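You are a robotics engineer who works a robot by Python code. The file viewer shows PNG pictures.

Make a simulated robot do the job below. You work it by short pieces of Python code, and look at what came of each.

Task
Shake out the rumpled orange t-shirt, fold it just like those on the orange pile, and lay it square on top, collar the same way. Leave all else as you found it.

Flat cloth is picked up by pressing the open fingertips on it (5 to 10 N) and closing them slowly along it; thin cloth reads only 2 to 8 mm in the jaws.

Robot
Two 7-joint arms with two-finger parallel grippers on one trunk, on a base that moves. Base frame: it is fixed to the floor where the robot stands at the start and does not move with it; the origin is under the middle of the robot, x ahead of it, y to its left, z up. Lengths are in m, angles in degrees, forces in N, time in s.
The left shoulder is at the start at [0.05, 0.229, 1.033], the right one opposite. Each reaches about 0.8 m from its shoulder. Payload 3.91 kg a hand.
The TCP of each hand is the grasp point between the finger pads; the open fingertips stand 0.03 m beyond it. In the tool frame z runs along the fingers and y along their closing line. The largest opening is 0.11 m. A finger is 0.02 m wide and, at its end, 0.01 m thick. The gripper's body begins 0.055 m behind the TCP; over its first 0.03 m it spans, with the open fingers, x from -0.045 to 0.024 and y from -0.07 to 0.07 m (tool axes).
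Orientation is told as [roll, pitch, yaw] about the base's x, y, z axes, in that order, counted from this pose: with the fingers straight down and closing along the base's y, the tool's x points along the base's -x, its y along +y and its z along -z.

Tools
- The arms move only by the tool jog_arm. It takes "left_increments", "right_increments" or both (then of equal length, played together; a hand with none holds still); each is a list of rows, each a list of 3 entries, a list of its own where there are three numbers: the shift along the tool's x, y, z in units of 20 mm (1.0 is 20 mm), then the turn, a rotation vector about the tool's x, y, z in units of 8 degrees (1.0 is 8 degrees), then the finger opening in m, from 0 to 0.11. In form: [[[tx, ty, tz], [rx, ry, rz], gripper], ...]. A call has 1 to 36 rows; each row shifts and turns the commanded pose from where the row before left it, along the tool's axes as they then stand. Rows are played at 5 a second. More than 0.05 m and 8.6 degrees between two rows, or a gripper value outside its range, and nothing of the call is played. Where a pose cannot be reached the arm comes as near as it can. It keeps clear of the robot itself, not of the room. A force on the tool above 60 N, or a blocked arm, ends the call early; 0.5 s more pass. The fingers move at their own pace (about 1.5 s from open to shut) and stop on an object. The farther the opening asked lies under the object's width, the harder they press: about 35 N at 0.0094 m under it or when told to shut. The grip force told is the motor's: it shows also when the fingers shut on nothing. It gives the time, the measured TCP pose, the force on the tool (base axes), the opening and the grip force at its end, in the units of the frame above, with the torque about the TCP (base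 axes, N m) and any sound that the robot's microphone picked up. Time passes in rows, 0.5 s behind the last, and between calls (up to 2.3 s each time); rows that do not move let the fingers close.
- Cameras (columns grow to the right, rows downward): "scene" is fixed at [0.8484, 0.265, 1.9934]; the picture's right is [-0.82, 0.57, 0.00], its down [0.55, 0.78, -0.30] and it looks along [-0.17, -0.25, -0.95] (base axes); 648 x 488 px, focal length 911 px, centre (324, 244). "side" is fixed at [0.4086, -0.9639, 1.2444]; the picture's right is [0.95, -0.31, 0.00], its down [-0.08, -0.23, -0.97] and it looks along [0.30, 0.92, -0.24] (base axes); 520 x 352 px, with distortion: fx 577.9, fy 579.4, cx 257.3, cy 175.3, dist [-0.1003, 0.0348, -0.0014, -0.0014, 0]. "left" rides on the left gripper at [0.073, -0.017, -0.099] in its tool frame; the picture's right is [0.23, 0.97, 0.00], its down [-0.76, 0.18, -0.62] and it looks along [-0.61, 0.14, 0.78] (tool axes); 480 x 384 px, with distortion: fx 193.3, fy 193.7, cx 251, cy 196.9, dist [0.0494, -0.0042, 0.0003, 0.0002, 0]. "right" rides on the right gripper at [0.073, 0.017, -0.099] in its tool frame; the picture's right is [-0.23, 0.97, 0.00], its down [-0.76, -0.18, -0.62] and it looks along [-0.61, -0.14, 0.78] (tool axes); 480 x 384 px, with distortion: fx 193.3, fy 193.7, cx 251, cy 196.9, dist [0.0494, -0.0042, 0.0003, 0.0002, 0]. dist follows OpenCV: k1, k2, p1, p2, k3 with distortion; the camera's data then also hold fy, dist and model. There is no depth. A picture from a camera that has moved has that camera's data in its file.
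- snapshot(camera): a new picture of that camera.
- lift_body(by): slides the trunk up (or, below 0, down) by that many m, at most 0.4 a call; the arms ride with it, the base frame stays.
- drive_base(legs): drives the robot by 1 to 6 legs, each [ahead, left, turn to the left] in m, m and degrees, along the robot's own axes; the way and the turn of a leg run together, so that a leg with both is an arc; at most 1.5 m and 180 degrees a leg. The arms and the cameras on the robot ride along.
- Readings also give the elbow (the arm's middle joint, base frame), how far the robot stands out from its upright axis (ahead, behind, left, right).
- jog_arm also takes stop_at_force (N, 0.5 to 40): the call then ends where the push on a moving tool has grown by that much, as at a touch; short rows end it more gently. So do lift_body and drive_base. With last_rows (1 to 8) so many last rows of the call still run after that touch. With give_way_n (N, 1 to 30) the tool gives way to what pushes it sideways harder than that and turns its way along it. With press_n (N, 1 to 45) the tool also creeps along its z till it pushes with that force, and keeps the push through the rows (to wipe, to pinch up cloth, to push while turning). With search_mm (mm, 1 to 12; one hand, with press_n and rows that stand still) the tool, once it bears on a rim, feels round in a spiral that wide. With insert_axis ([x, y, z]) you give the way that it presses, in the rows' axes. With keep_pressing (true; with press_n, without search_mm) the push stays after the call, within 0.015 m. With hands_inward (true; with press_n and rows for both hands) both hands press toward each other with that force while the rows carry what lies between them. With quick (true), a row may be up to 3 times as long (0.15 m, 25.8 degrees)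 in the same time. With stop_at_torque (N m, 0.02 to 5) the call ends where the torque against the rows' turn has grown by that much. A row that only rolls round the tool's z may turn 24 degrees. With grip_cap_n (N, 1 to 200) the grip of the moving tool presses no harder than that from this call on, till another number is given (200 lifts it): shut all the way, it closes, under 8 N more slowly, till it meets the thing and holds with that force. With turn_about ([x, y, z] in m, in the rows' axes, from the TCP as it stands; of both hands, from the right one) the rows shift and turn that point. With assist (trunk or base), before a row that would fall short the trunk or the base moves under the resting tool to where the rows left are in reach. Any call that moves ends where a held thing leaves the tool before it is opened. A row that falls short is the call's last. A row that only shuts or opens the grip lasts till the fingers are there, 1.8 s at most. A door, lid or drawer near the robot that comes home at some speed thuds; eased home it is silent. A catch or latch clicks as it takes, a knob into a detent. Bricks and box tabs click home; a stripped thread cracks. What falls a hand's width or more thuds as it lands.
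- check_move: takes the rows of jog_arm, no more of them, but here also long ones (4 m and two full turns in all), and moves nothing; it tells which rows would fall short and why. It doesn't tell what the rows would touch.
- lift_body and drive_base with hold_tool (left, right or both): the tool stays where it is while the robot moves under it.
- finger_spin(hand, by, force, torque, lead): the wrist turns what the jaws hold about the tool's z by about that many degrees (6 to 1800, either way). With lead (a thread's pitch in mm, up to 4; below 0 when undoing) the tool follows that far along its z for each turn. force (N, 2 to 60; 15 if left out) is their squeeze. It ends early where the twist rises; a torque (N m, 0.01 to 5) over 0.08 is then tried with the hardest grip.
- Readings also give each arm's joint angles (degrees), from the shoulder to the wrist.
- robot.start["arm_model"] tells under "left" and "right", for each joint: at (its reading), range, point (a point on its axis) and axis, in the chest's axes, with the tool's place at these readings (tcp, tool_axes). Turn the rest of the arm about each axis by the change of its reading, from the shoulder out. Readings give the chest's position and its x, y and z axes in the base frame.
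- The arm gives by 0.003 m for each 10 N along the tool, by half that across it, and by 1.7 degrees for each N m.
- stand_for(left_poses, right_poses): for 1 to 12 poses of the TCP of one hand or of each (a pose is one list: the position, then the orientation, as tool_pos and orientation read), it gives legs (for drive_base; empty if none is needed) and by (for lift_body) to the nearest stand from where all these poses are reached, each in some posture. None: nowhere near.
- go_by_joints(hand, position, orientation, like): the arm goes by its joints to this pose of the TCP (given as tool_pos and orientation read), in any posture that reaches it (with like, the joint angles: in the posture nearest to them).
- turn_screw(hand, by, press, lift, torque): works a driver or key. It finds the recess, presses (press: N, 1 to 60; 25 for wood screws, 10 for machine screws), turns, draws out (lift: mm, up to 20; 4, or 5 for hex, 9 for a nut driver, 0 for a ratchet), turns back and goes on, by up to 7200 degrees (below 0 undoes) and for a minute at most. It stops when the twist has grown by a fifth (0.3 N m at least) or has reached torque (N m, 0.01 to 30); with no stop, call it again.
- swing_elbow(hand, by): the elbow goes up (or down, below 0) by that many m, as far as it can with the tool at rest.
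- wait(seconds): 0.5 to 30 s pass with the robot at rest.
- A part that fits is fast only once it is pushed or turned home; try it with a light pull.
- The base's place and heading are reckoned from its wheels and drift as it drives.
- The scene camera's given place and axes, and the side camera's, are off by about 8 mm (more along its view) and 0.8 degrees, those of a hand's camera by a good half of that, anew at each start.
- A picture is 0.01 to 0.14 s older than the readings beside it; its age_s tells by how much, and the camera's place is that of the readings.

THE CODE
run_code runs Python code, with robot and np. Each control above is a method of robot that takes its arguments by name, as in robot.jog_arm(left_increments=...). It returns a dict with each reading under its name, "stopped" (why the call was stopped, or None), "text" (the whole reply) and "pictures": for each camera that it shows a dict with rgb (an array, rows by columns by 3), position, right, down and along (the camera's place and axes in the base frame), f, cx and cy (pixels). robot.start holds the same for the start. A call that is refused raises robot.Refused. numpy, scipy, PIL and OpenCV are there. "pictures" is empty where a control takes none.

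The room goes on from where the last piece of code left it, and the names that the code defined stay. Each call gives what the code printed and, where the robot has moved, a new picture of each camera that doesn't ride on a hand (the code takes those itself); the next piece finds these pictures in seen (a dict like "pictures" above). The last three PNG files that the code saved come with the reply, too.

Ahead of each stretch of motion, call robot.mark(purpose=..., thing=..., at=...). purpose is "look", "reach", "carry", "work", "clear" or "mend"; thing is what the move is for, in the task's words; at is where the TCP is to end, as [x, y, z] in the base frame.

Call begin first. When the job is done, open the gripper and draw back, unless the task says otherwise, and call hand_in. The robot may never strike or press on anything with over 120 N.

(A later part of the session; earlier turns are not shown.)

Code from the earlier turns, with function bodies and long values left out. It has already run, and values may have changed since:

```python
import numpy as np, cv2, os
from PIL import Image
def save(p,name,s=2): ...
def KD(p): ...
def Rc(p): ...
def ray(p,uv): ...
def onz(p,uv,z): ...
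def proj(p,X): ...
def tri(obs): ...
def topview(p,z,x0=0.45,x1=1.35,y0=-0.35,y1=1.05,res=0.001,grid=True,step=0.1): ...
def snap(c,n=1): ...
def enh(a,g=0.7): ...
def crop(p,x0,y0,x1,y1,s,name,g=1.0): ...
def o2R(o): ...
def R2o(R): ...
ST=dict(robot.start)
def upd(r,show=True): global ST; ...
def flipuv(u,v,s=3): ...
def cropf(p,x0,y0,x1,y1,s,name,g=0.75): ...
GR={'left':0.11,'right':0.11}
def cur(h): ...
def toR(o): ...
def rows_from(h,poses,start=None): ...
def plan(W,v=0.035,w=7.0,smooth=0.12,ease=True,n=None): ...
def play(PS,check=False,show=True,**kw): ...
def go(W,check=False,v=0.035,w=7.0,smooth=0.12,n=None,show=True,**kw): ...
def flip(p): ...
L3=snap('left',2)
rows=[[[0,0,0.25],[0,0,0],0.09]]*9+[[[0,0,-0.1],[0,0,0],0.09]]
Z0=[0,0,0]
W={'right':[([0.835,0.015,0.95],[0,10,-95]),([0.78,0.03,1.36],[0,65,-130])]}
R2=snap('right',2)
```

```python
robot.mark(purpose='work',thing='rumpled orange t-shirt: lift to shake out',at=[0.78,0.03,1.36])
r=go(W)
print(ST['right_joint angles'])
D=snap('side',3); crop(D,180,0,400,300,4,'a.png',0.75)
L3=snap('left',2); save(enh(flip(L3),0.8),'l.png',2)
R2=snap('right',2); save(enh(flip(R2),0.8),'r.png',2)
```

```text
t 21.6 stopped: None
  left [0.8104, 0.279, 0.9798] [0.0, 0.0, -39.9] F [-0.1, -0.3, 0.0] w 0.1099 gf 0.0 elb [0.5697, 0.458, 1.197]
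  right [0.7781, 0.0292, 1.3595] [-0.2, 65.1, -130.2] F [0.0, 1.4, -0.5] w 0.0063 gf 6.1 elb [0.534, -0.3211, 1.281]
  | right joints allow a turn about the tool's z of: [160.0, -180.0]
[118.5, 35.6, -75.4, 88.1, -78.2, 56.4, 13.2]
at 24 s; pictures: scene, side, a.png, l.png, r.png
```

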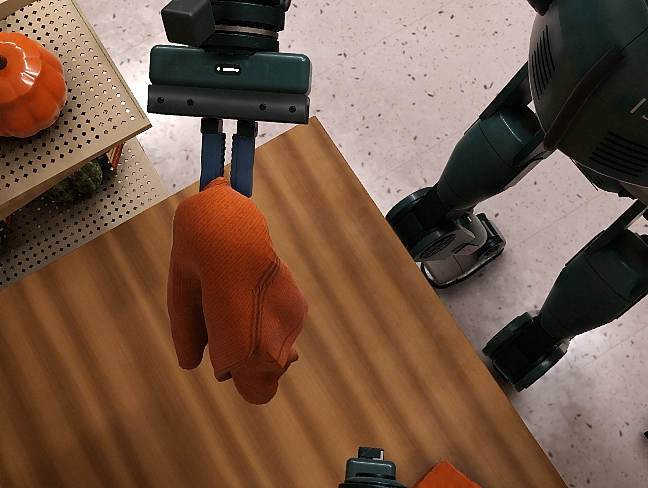

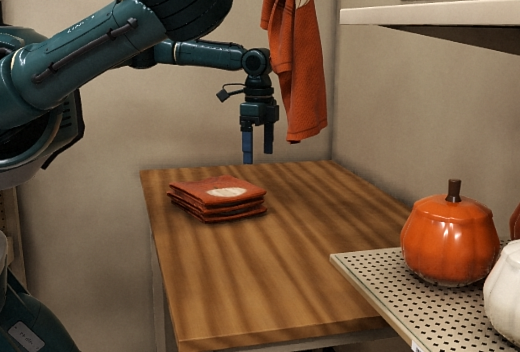

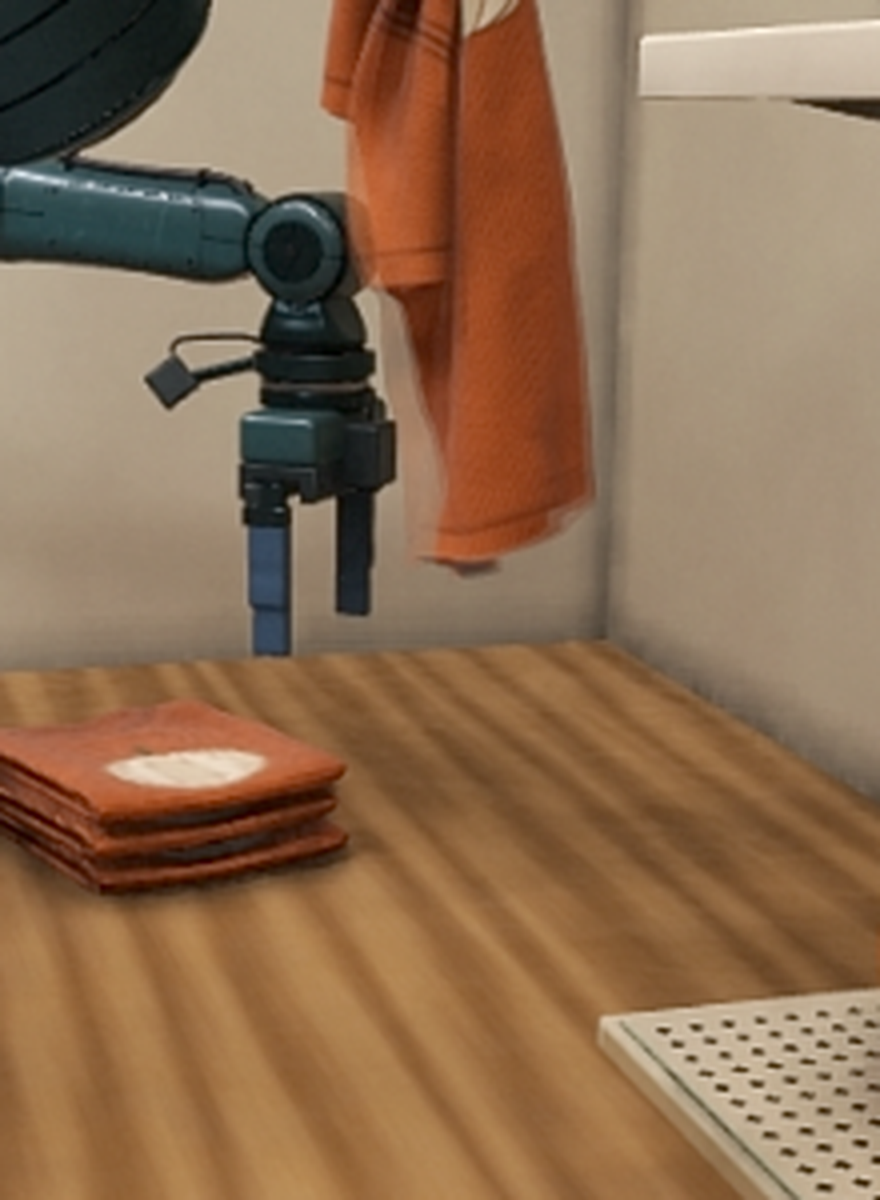

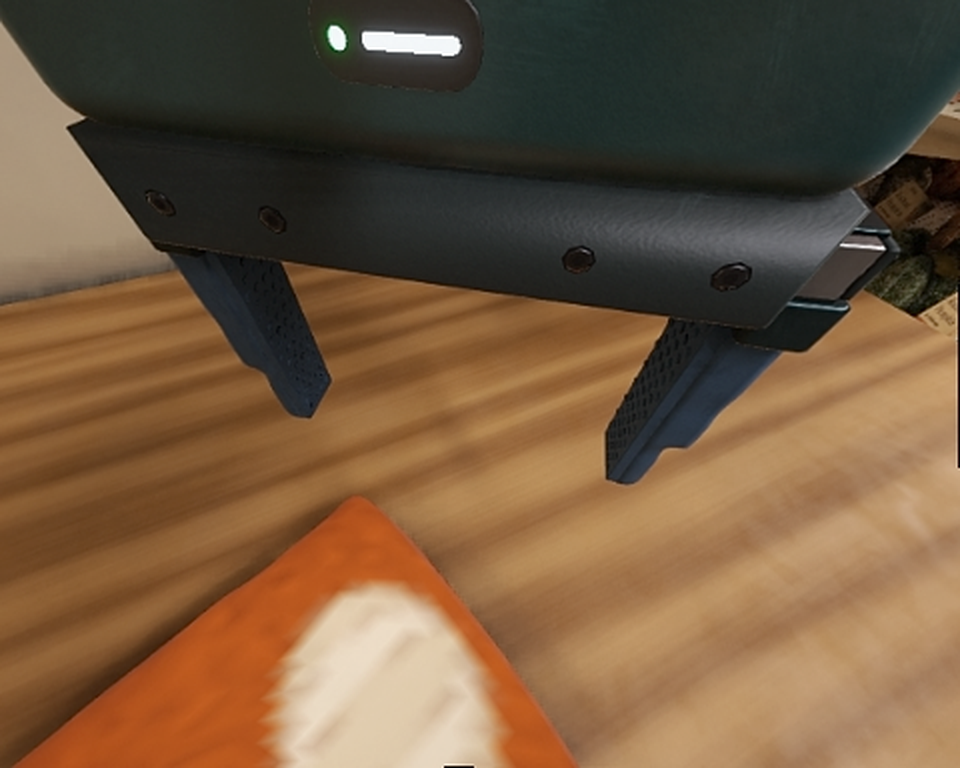

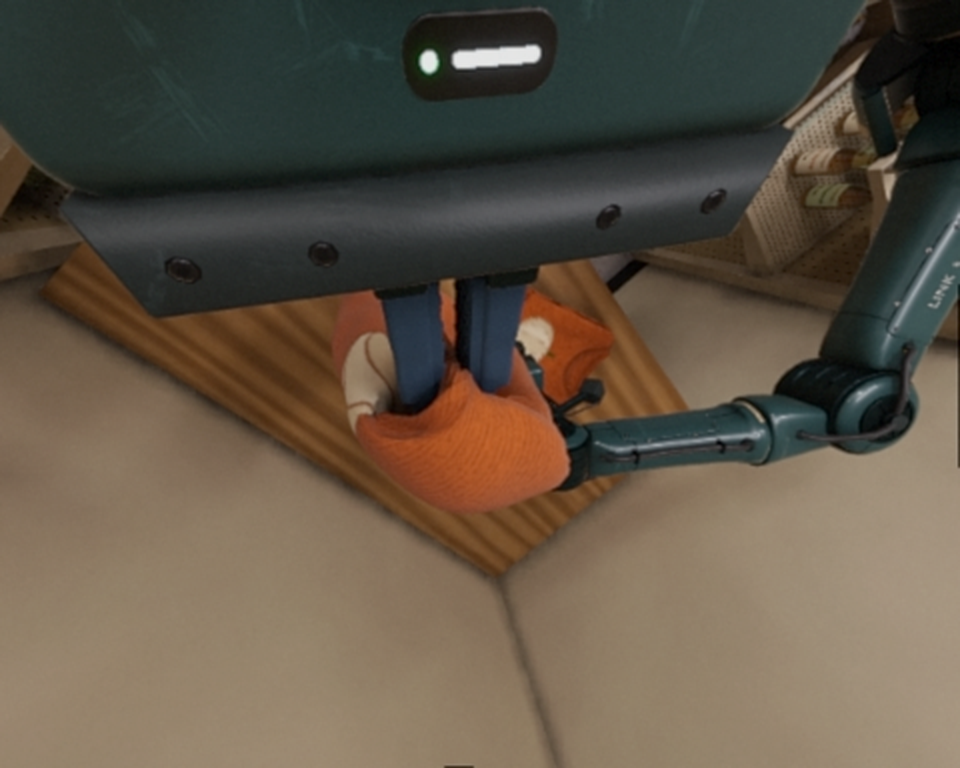

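```python
robot.mark(purpose='reach',thing='hanging t-shirt, second grip',at=[0.68,0.26,1.2])
W={'left':[([0.68,0.26,1.2],[0,-65,-60],0.11)]}
go(W,check=True)
r=go(W)
print(ST['left_joint angles'])
L3=snap('left',1); save(enh(flip(L3),0.8),'l.png',3)
D=snap('side',1); crop(D,230,0,360,160,7,'a.png',0.75)
S=snap('scene',1); crop(S,140,150,330,420,4,'b.png',0.7)
```

```text
12 rows; every row is in reach
t 26.6 stopped: None
  left [0.6798, 0.2602, 1.2003] [0.5, -64.9, -60.3] F [-0.1, -0.2, 0.1] w 0.1099 gf 0.0 elb [0.3871, 0.6001, 1.175]
  right [0.7782, 0.0292, 1.3591] [-0.1, 65.1, -130.0] F [-0.1, 1.3, -0.5] w 0.0063 gf 6.3 elb [0.534, -0.3211, 1.281]
  | left joints allow a turn about the tool's z of: [160.0, -190.0]
[102.7, 77.7, -77.3, 121.5, 122.2, -46.6, -17.0]
at 27 s; pictures: scene, side, l.png, a.png, b.png
```

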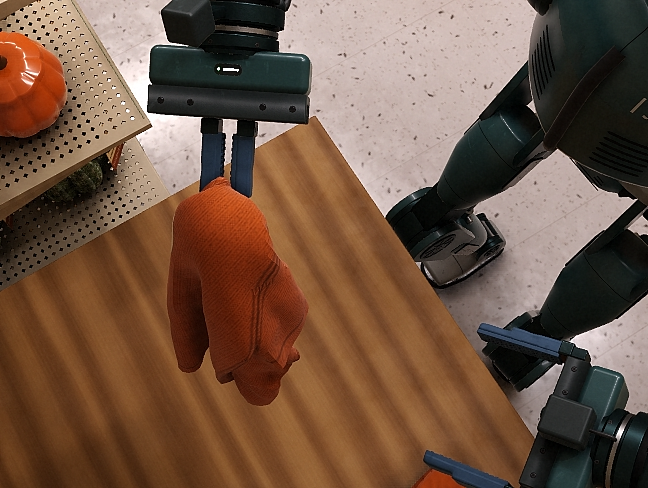

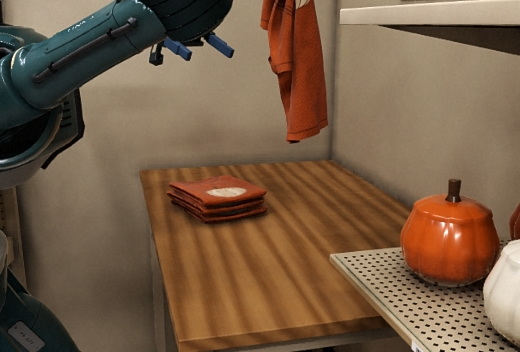

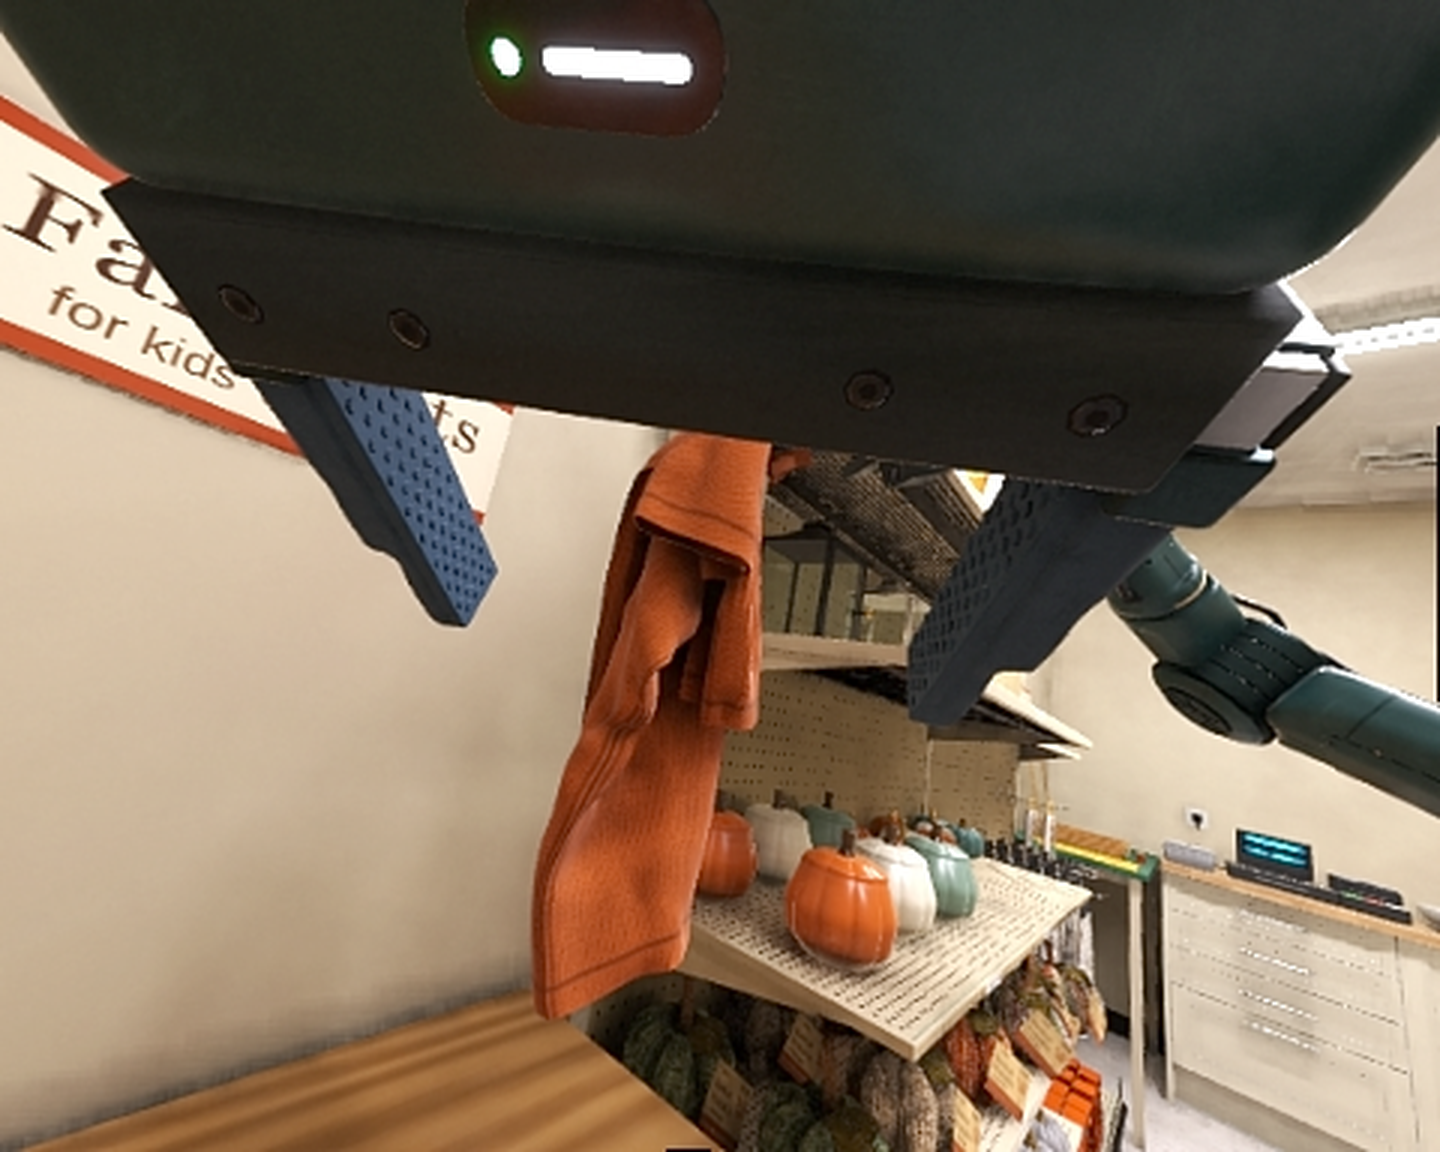

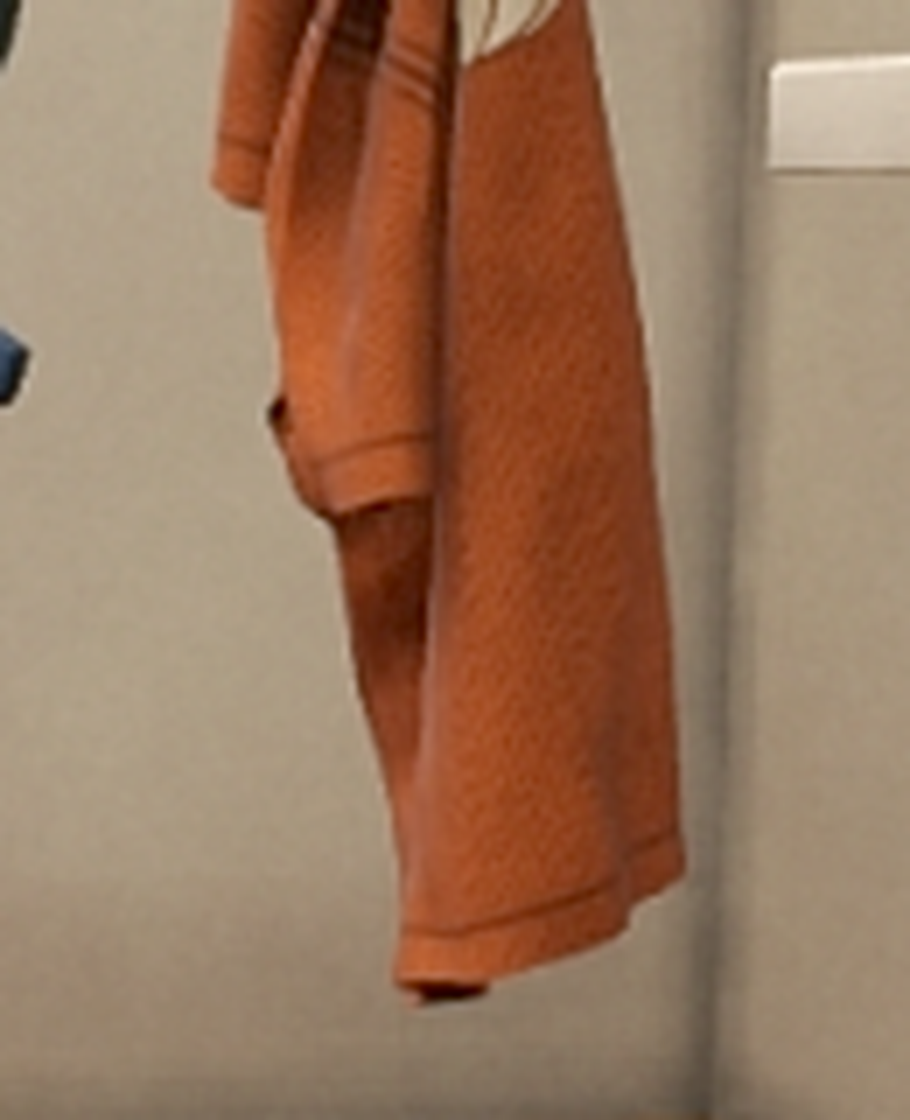

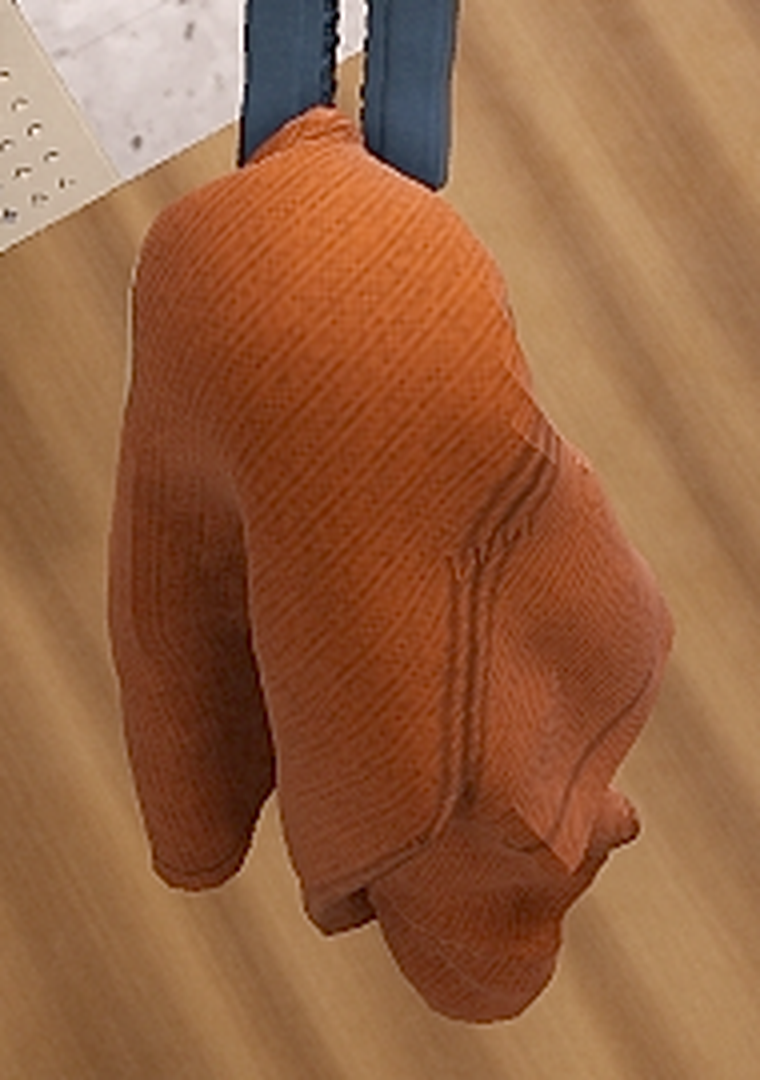

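```python
def sd(u,v): return (230+u/7-.5,v/7-.5)
def sc(u,v): return (140+u/4-.5,150+v/4-.5)
print('A cuff near',tri([(L3,flipuv(752,570)),(D,sd(212,185))]))
print('A cuff far',tri([(L3,flipuv(637,520)),(S,sc(578,870))]))
print('A cuff near2',tri([(L3,flipuv(752,570)),(S,sc(672,640))]))
print('B cuff',tri([(L3,flipuv(755,728)),(D,sd(330,515))]))
print('B cuff2',tri([(L3,flipuv(682,697)),(D,sd(272,410))]))
print('hem',tri([(L3,flipuv(545,1018)),(D,sd(420,1000))]))
print('hem2',tri([(L3,flipuv(688,960)),(D,sd(400,975))]))
for nm,uv in [('B seam',(350,35)),('B seam2',(410,75))]:
    o,d=ray(D,sd(*uv)); print(nm,[ (o+d*(y-o[1])/d[1]).round(3) for y in (0.0,0.04)])
cropf(L3,170,135,290,345,6,'a.png',0.65)
R2=snap('right',2); cropf(R2,150,130,310,270,6,'b.png',0.7)
```

```text
A cuff near (array([0.76  , 0.101 , 1.2484]), [0.0044, 0.0044])
A cuff far (array([0.804 , 0.1437, 1.2563]), [0.0037, 0.0037])
A cuff near2 (array([0.7561, 0.1096, 1.2418]), [0.0004, 0.0004])
B cuff (array([0.7734, 0.0468, 1.1662]), [0.0015, 0.0015])
B cuff2 (array([0.7801, 0.1143, 1.1827]), [0.0091, 0.0091])
hem (array([0.8241, 0.1128, 1.0203]), [0.0035, 0.0035])
hem2 (array([0.7925, 0.0453, 1.042 ]), [0.0028, 0.0028])
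B seam [array([0.761, 0.   , 1.288]), array([0.776, 0.04 , 1.29 ])]
B seam2 [array([0.777, 0.   , 1.279]), array([0.792, 0.04 , 1.28 ])]
at 27 s; pictures: a.png, b.png
```

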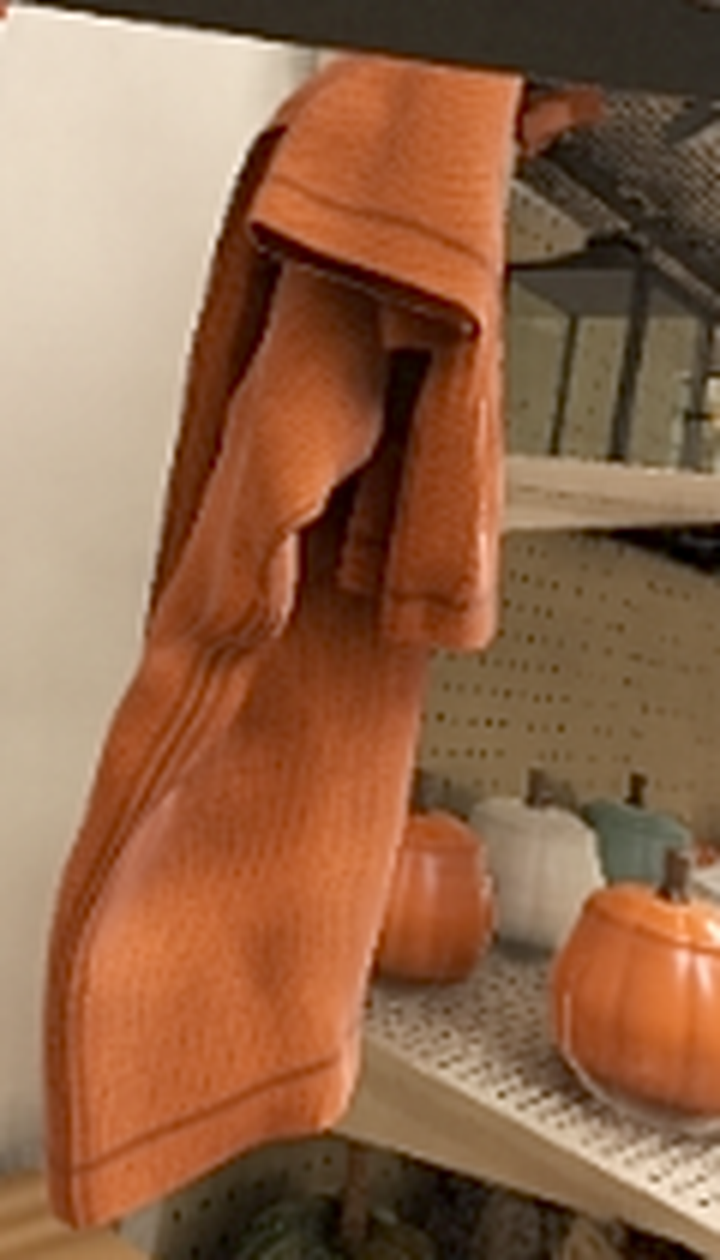

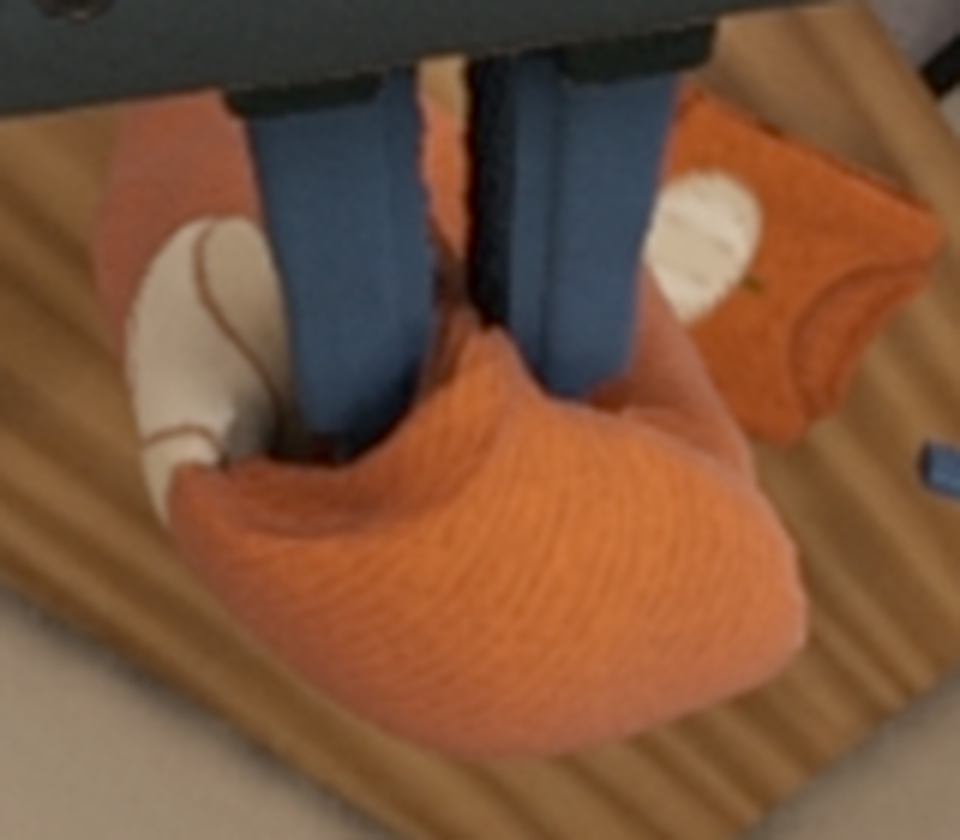

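```python
robot.mark(purpose='work',thing='t-shirt: present its shoulder to the left hand',at=[0.78,0.03,1.27])
W={'right':[([0.78,0.03,1.27],[0,25,-195])]}
go(W,check=True,w=6)
r=go(W,w=6)
print(ST['right_joint angles'])
```

```text
15 rows; every row is in reach
t 30.2 stopped: None
  left [0.6801, 0.2601, 1.2] [0.4, -64.8, -60.2] F [-0.2, -0.8, 0.1] w 0.1099 gf 0.0 elb [0.3881, 0.5999, 1.1749]
  right [0.7802, 0.0296, 1.2701] [0.2, 25.2, 165.0] F [0.9, 0.9, -0.8] w 0.0063 gf 5.2 elb [0.545, -0.1871, 1.347]
  | right joints allow a turn about the tool's z of: [100.0, -240.0]
[129.6, 9.3, -95.8, 65.9, -78.7, 98.5, 69.5]
at 30 s; pictures: scene, side
```

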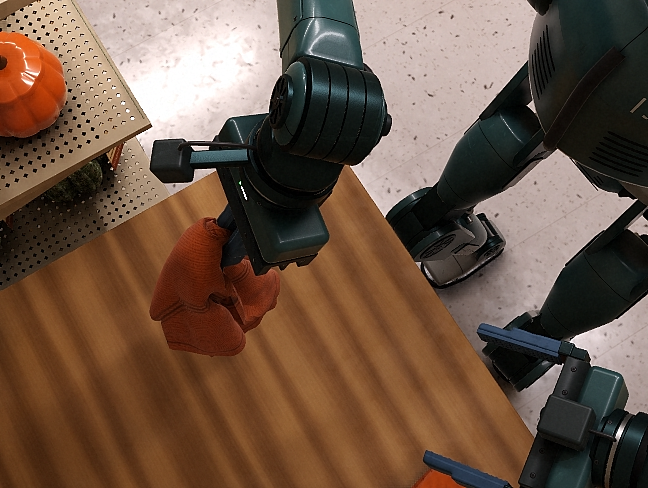

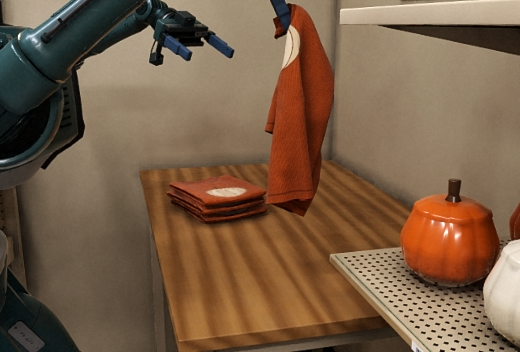

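```python
L3=snap('left',2); cropf(L3,160,135,320,384,5,'a.png',0.65)
D=snap('side',2); crop(D,220,0,360,210,6,'b.png',0.7)
R2=snap('right',2); save(enh(flip(R2),0.75),'r.png',2)
S=snap('scene',1)
```

```text
at 31 s; pictures: a.png, b.png, r.png
```

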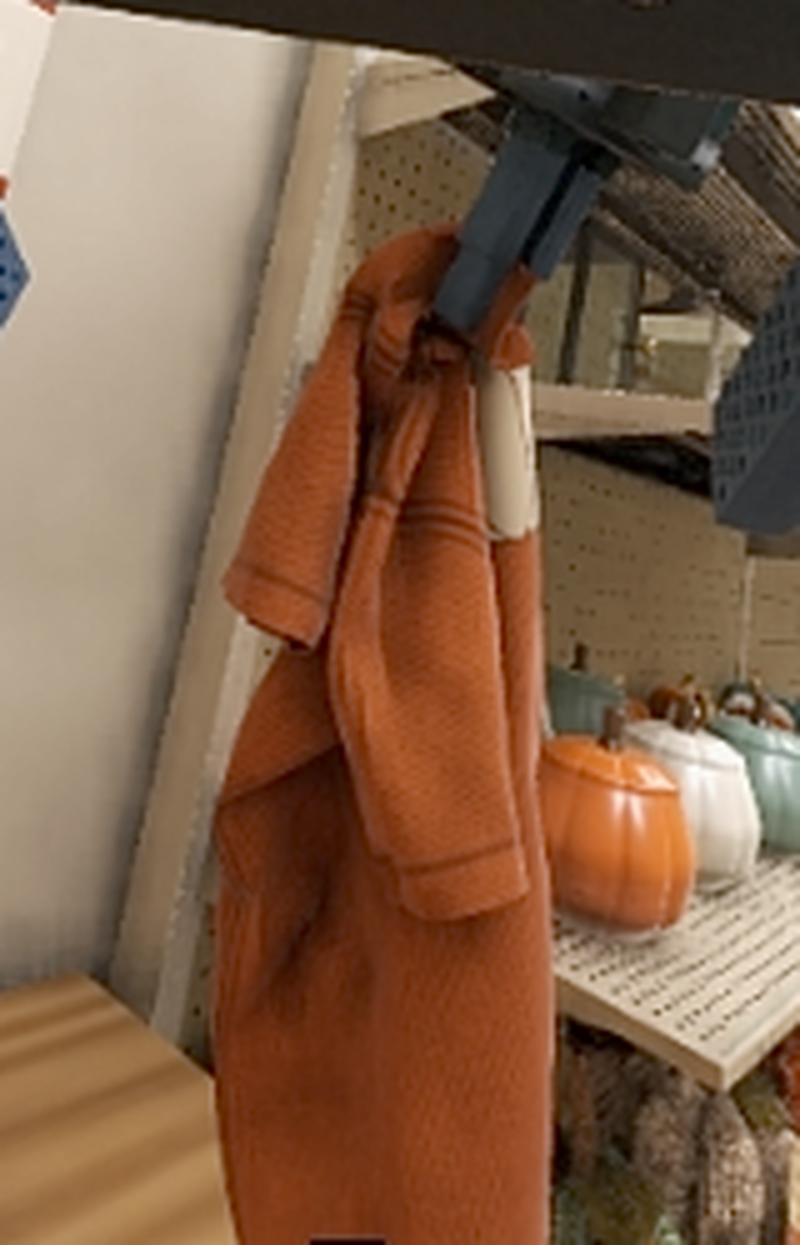

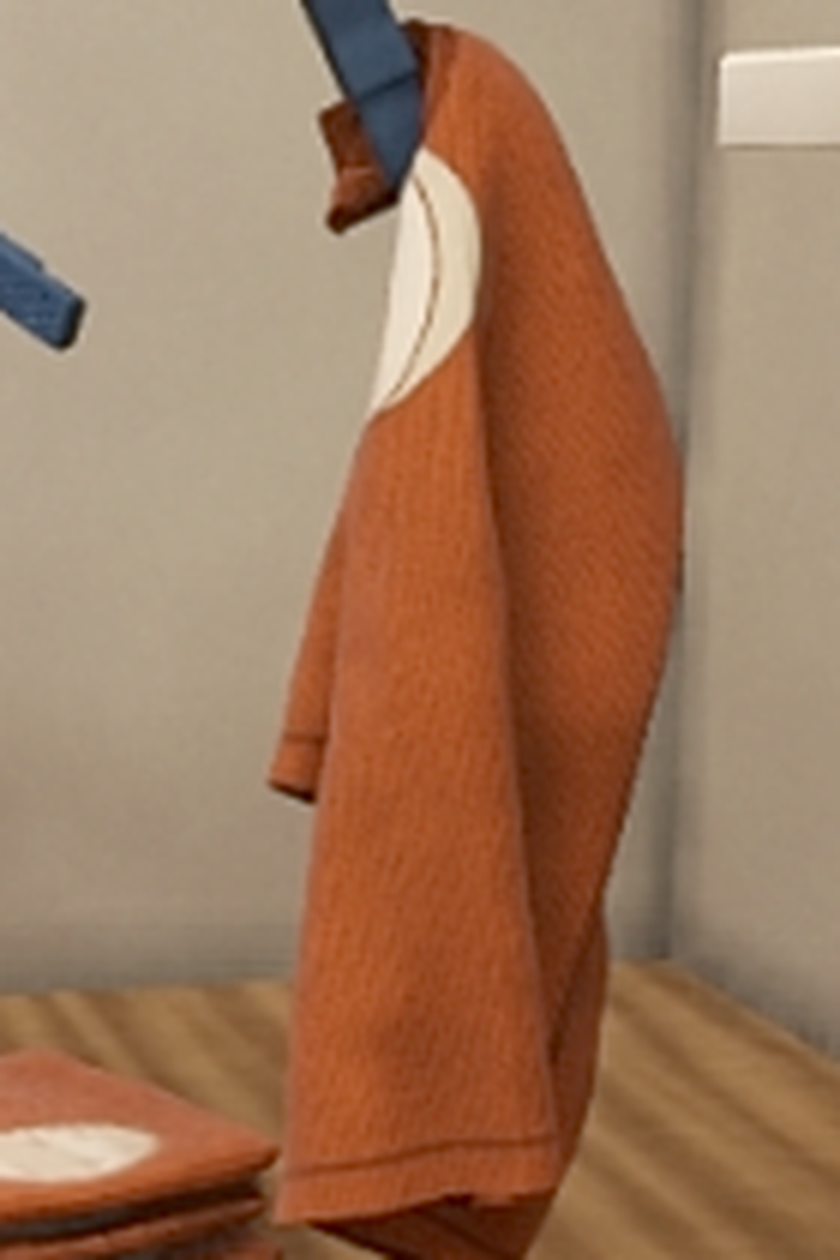

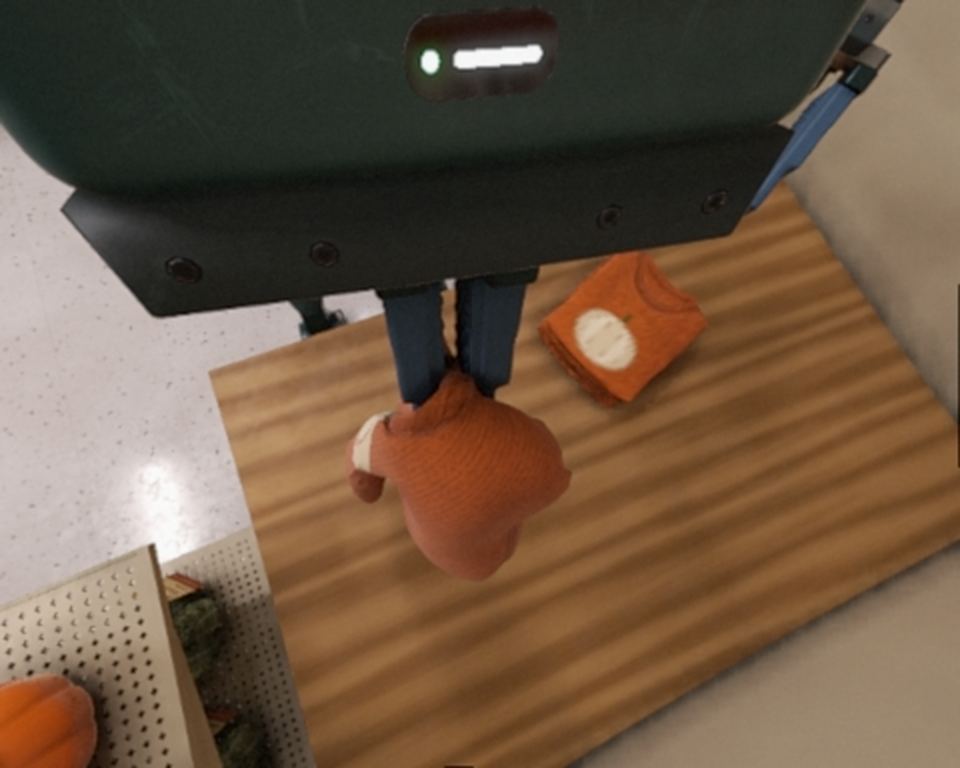

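```python
def lc(u,v,x0=160,y0=135,s=5): return (479-(x0+u/s-.5),383-(y0+v/s-.5))
def sd(u,v,x0=220,y0=0,s=6): return (x0+u/s-.5,y0+v/s-.5)
for a in [(415,918),(528,890),(470,915)]:
    print(a,tri([(L3,lc(*a)),(D,sd(270,785))]))
o,d=ray(L3,lc(378,502)); print(o,d)
pts=[o+d*t for t in np.arange(0.26,0.40,0.02)]
print(np.array(pts))
im=enh(S['rgb'],0.65).copy(); im=cv2.resize(im[200:370,135:305],None,fx=6,fy=6,interpolation=cv2.INTER_LANCZOS4)
for i,u in enumerate(proj(S,pts)): cv2.circle(im,(int((u[0]-135+.5)*6),int((u[1]-200+.5)*6)),4,(0,255,0),-1)
for uv,col in [((335,660),(0,0,255)),((225,595),(255,255,0)),((318,648),(255,0,255)),((415,918),(0,255,255))]:
    o2,d2=ray(L3,lc(*uv))
    for u in proj(S,[o2+d2*t for t in np.arange(0.26,0.40,0.02)]): cv2.circle(im,(int((u[0]-135+.5)*6),int((u[1]-200+.5)*6)),3,col,-1)
Image.fromarray(im).save('a.png')
```

```text
(415, 918) (array([0.7567, 0.066 , 1.0591]), [0.0, 0.0])
(528, 890) (array([0.7418, 0.0238, 1.0658]), [0.001, 0.001])
(470, 915) (array([0.7494, 0.0474, 1.061 ]), [0.0017, 0.0017])
[0.605  0.3552 1.1764] [ 0.5517 -0.8339 -0.0165]
[[0.7485 0.1384 1.1721]
 [0.7595 0.1217 1.1718]
 [0.7705 0.105  1.1714]
 [0.7816 0.0884 1.1711]
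 [0.7926 0.0717 1.1708]
 [0.8036 0.055  1.1705]
 [0.8147 0.0383 1.1701]
 [0.8257 0.0217 1.1698]]
at 31 s; pictures: a.png
```

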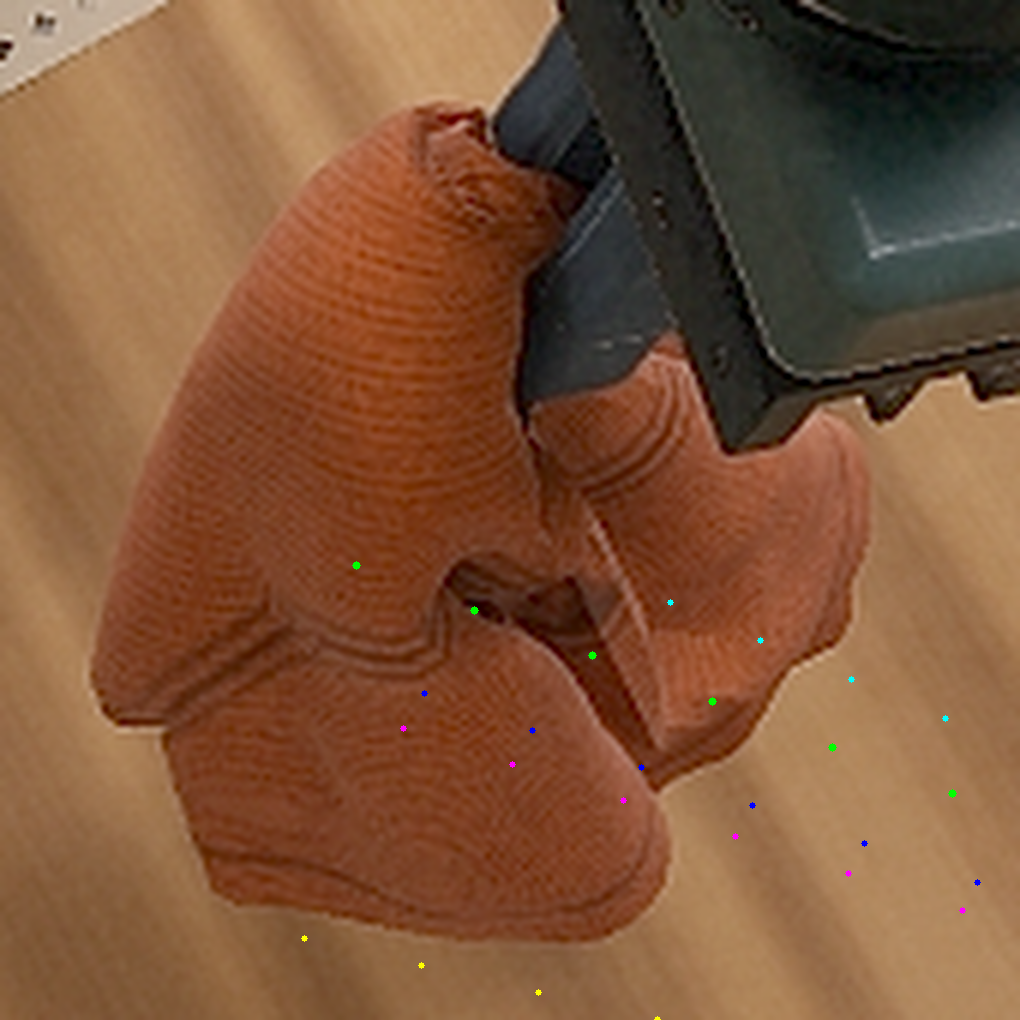

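```python
o,d=ray(L3,lc(340,690)); G=o+d*0.325; print(G)
ori=[0,-70,-75]; zt=o2R(ori)[:,2]
robot.mark(purpose='reach',thing="t-shirt's sleeve at the shoulder",at=G.tolist())
W={'left':[(G-zt*0.075,ori,0.06)]}
go(W,check=True)
r=go(W)
L4=snap('left',1); save(enh(flip(L4),0.7),'l.png',3)
```

```text
[0.7816 0.0894 1.1148]
6 rows; every row is in reach
t 32.5 stopped: None
  left [0.7627, 0.1566, 1.1406] [-0.2, -70.4, -74.8] F [-0.2, -0.6, 0.1] w 0.0596 gf 0.1 elb [0.5063, 0.5391, 1.1531]
  right [0.7803, 0.0298, 1.2702] [0.2, 25.3, 165.1] F [0.8, 0.8, -0.8] w 0.0063 gf 6.2 elb [0.545, -0.1871, 1.347]
  | left joints allow a turn about the tool's z of: [140.0, -230.0]
at 33 s; pictures: scene, side, l.png
```

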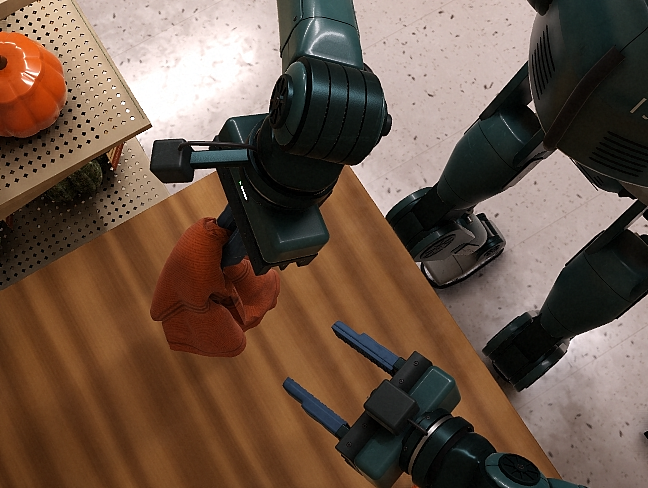

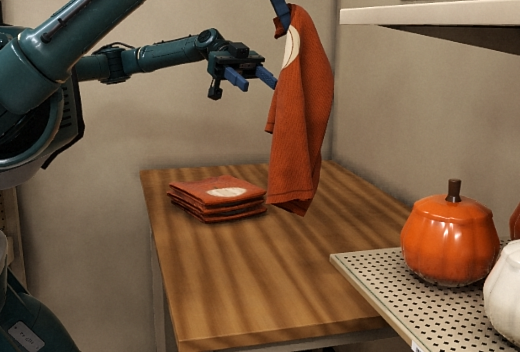

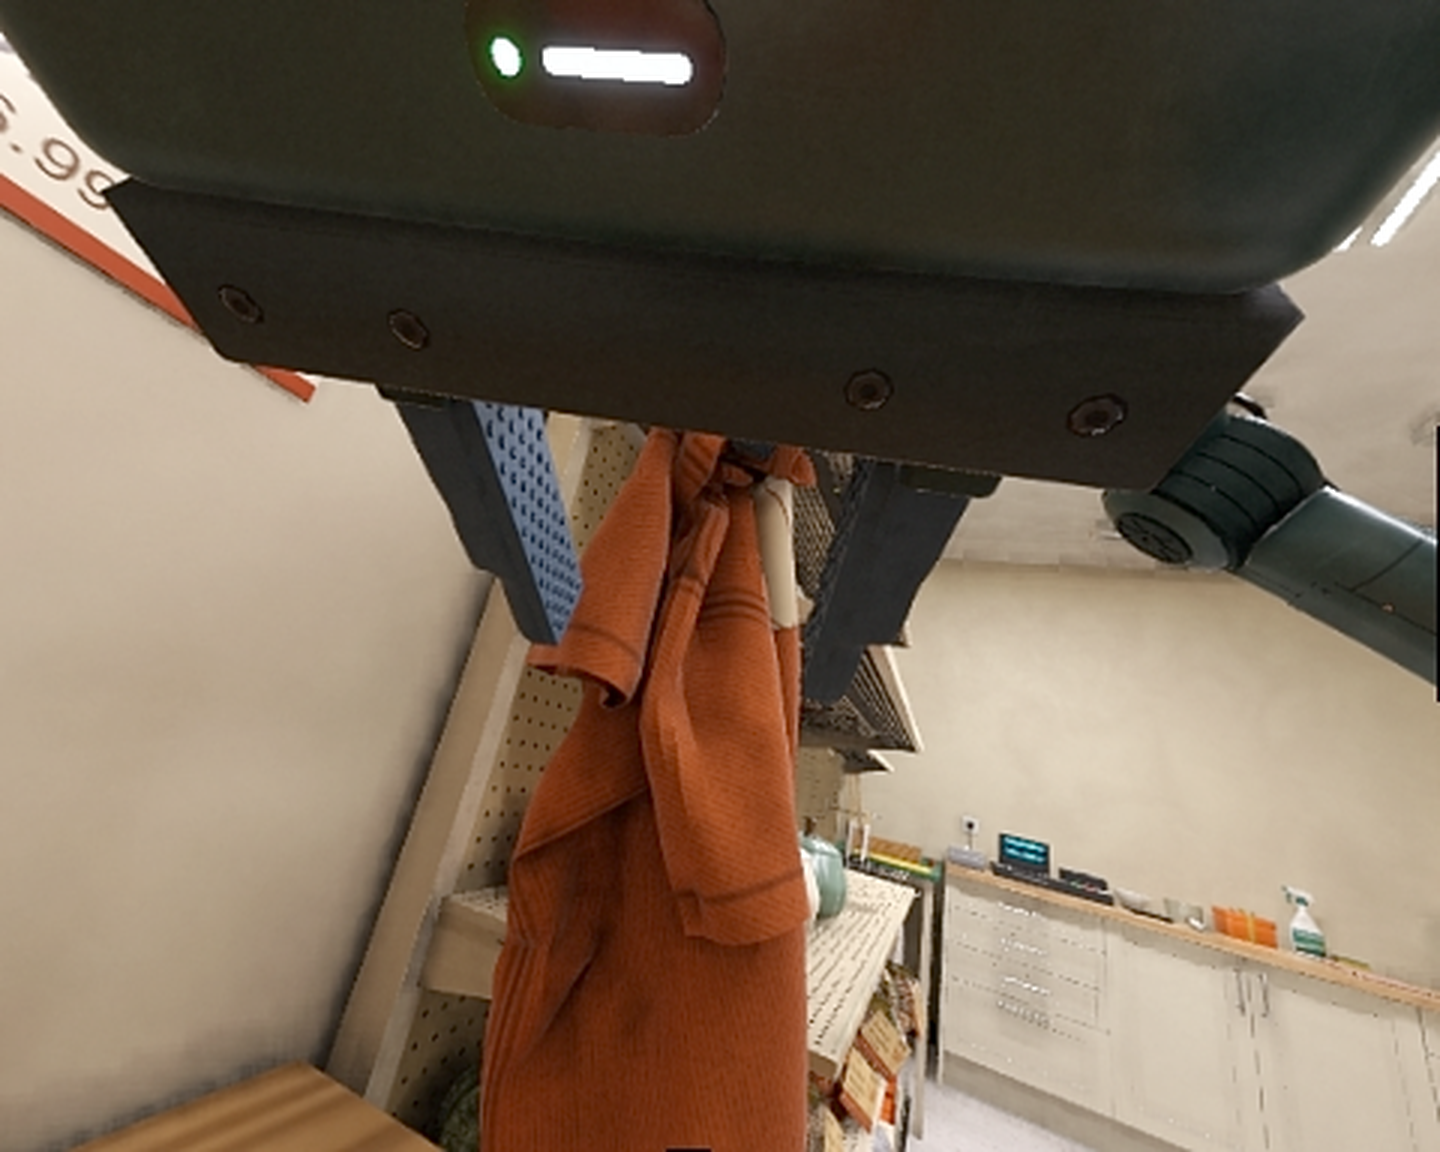

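```python
for n,a,b in [('tip',(378,502),(690,583)),('seam r',(485,535),(765,612)),('Acuff r',(312,650),(620,708)),('Acuff l',(223,595),(527,662)),('Bcuff l',(405,905),(688,935)),('Bcuff r',(528,890),(808,917)),('ridge',(331,660),(642,715)),('Bline l',(395,868),(683,893))]:
    print(n,tri([(L3,lc(*a)),(L4,flipuv(*b))]))
def tips(h,w=None):
    p,R=cur(h); w=ST[h+'_grip_width'] if w is None else w
    return [p+R@np.array([0,s*(w/2+0.005),0.03]) for s in(1,-1)]
print(tips('left'))
S=snap('scene');D=snap('side')
print(proj(S,tips('left')),proj(D,tips('left')),proj(D,tips('right')),proj(L4,tips('left')))
crop(S,130,200,380,450,4,'a.png',0.7); cropf(L4,160,130,290,330,6,'b.png',0.6)
```

```text
tip (array([0.8039, 0.0538, 1.1701]), [0.0006, 0.0006])
seam r (array([0.7764, 0.0254, 1.168 ]), [0.0017, 0.0017])
Acuff r (array([0.82  , 0.0544, 1.1158]), [0.0002, 0.0002])
Acuff l (array([0.8614, 0.062 , 1.1253]), [0.0012, 0.0012])
Bcuff l (array([0.7869, 0.0176, 1.0421]), [0.0007, 0.0007])
Bcuff r (array([0.7454, 0.0133, 1.0608]), [0.0006, 0.0006])
ridge (array([0.8097, 0.0562, 1.1151]), [0.0001, 0.0001])
Bline l (array([0.788 , 0.0281, 1.056 ]), [0.0019, 0.0019])
[array([0.8036, 0.1383, 1.1305]), array([0.7364, 0.1203, 1.1306])]
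[[285.7729 388.9062]
 [332.7893 333.4258]] [[275.1771  88.2718]
 [245.8488  90.1122]] [[291.329   31.1557]
 [290.3432  31.1702]] [[294.585  177.4674]
 [204.8786 158.9779]]
at 34 s; pictures: a.png, b.png
```

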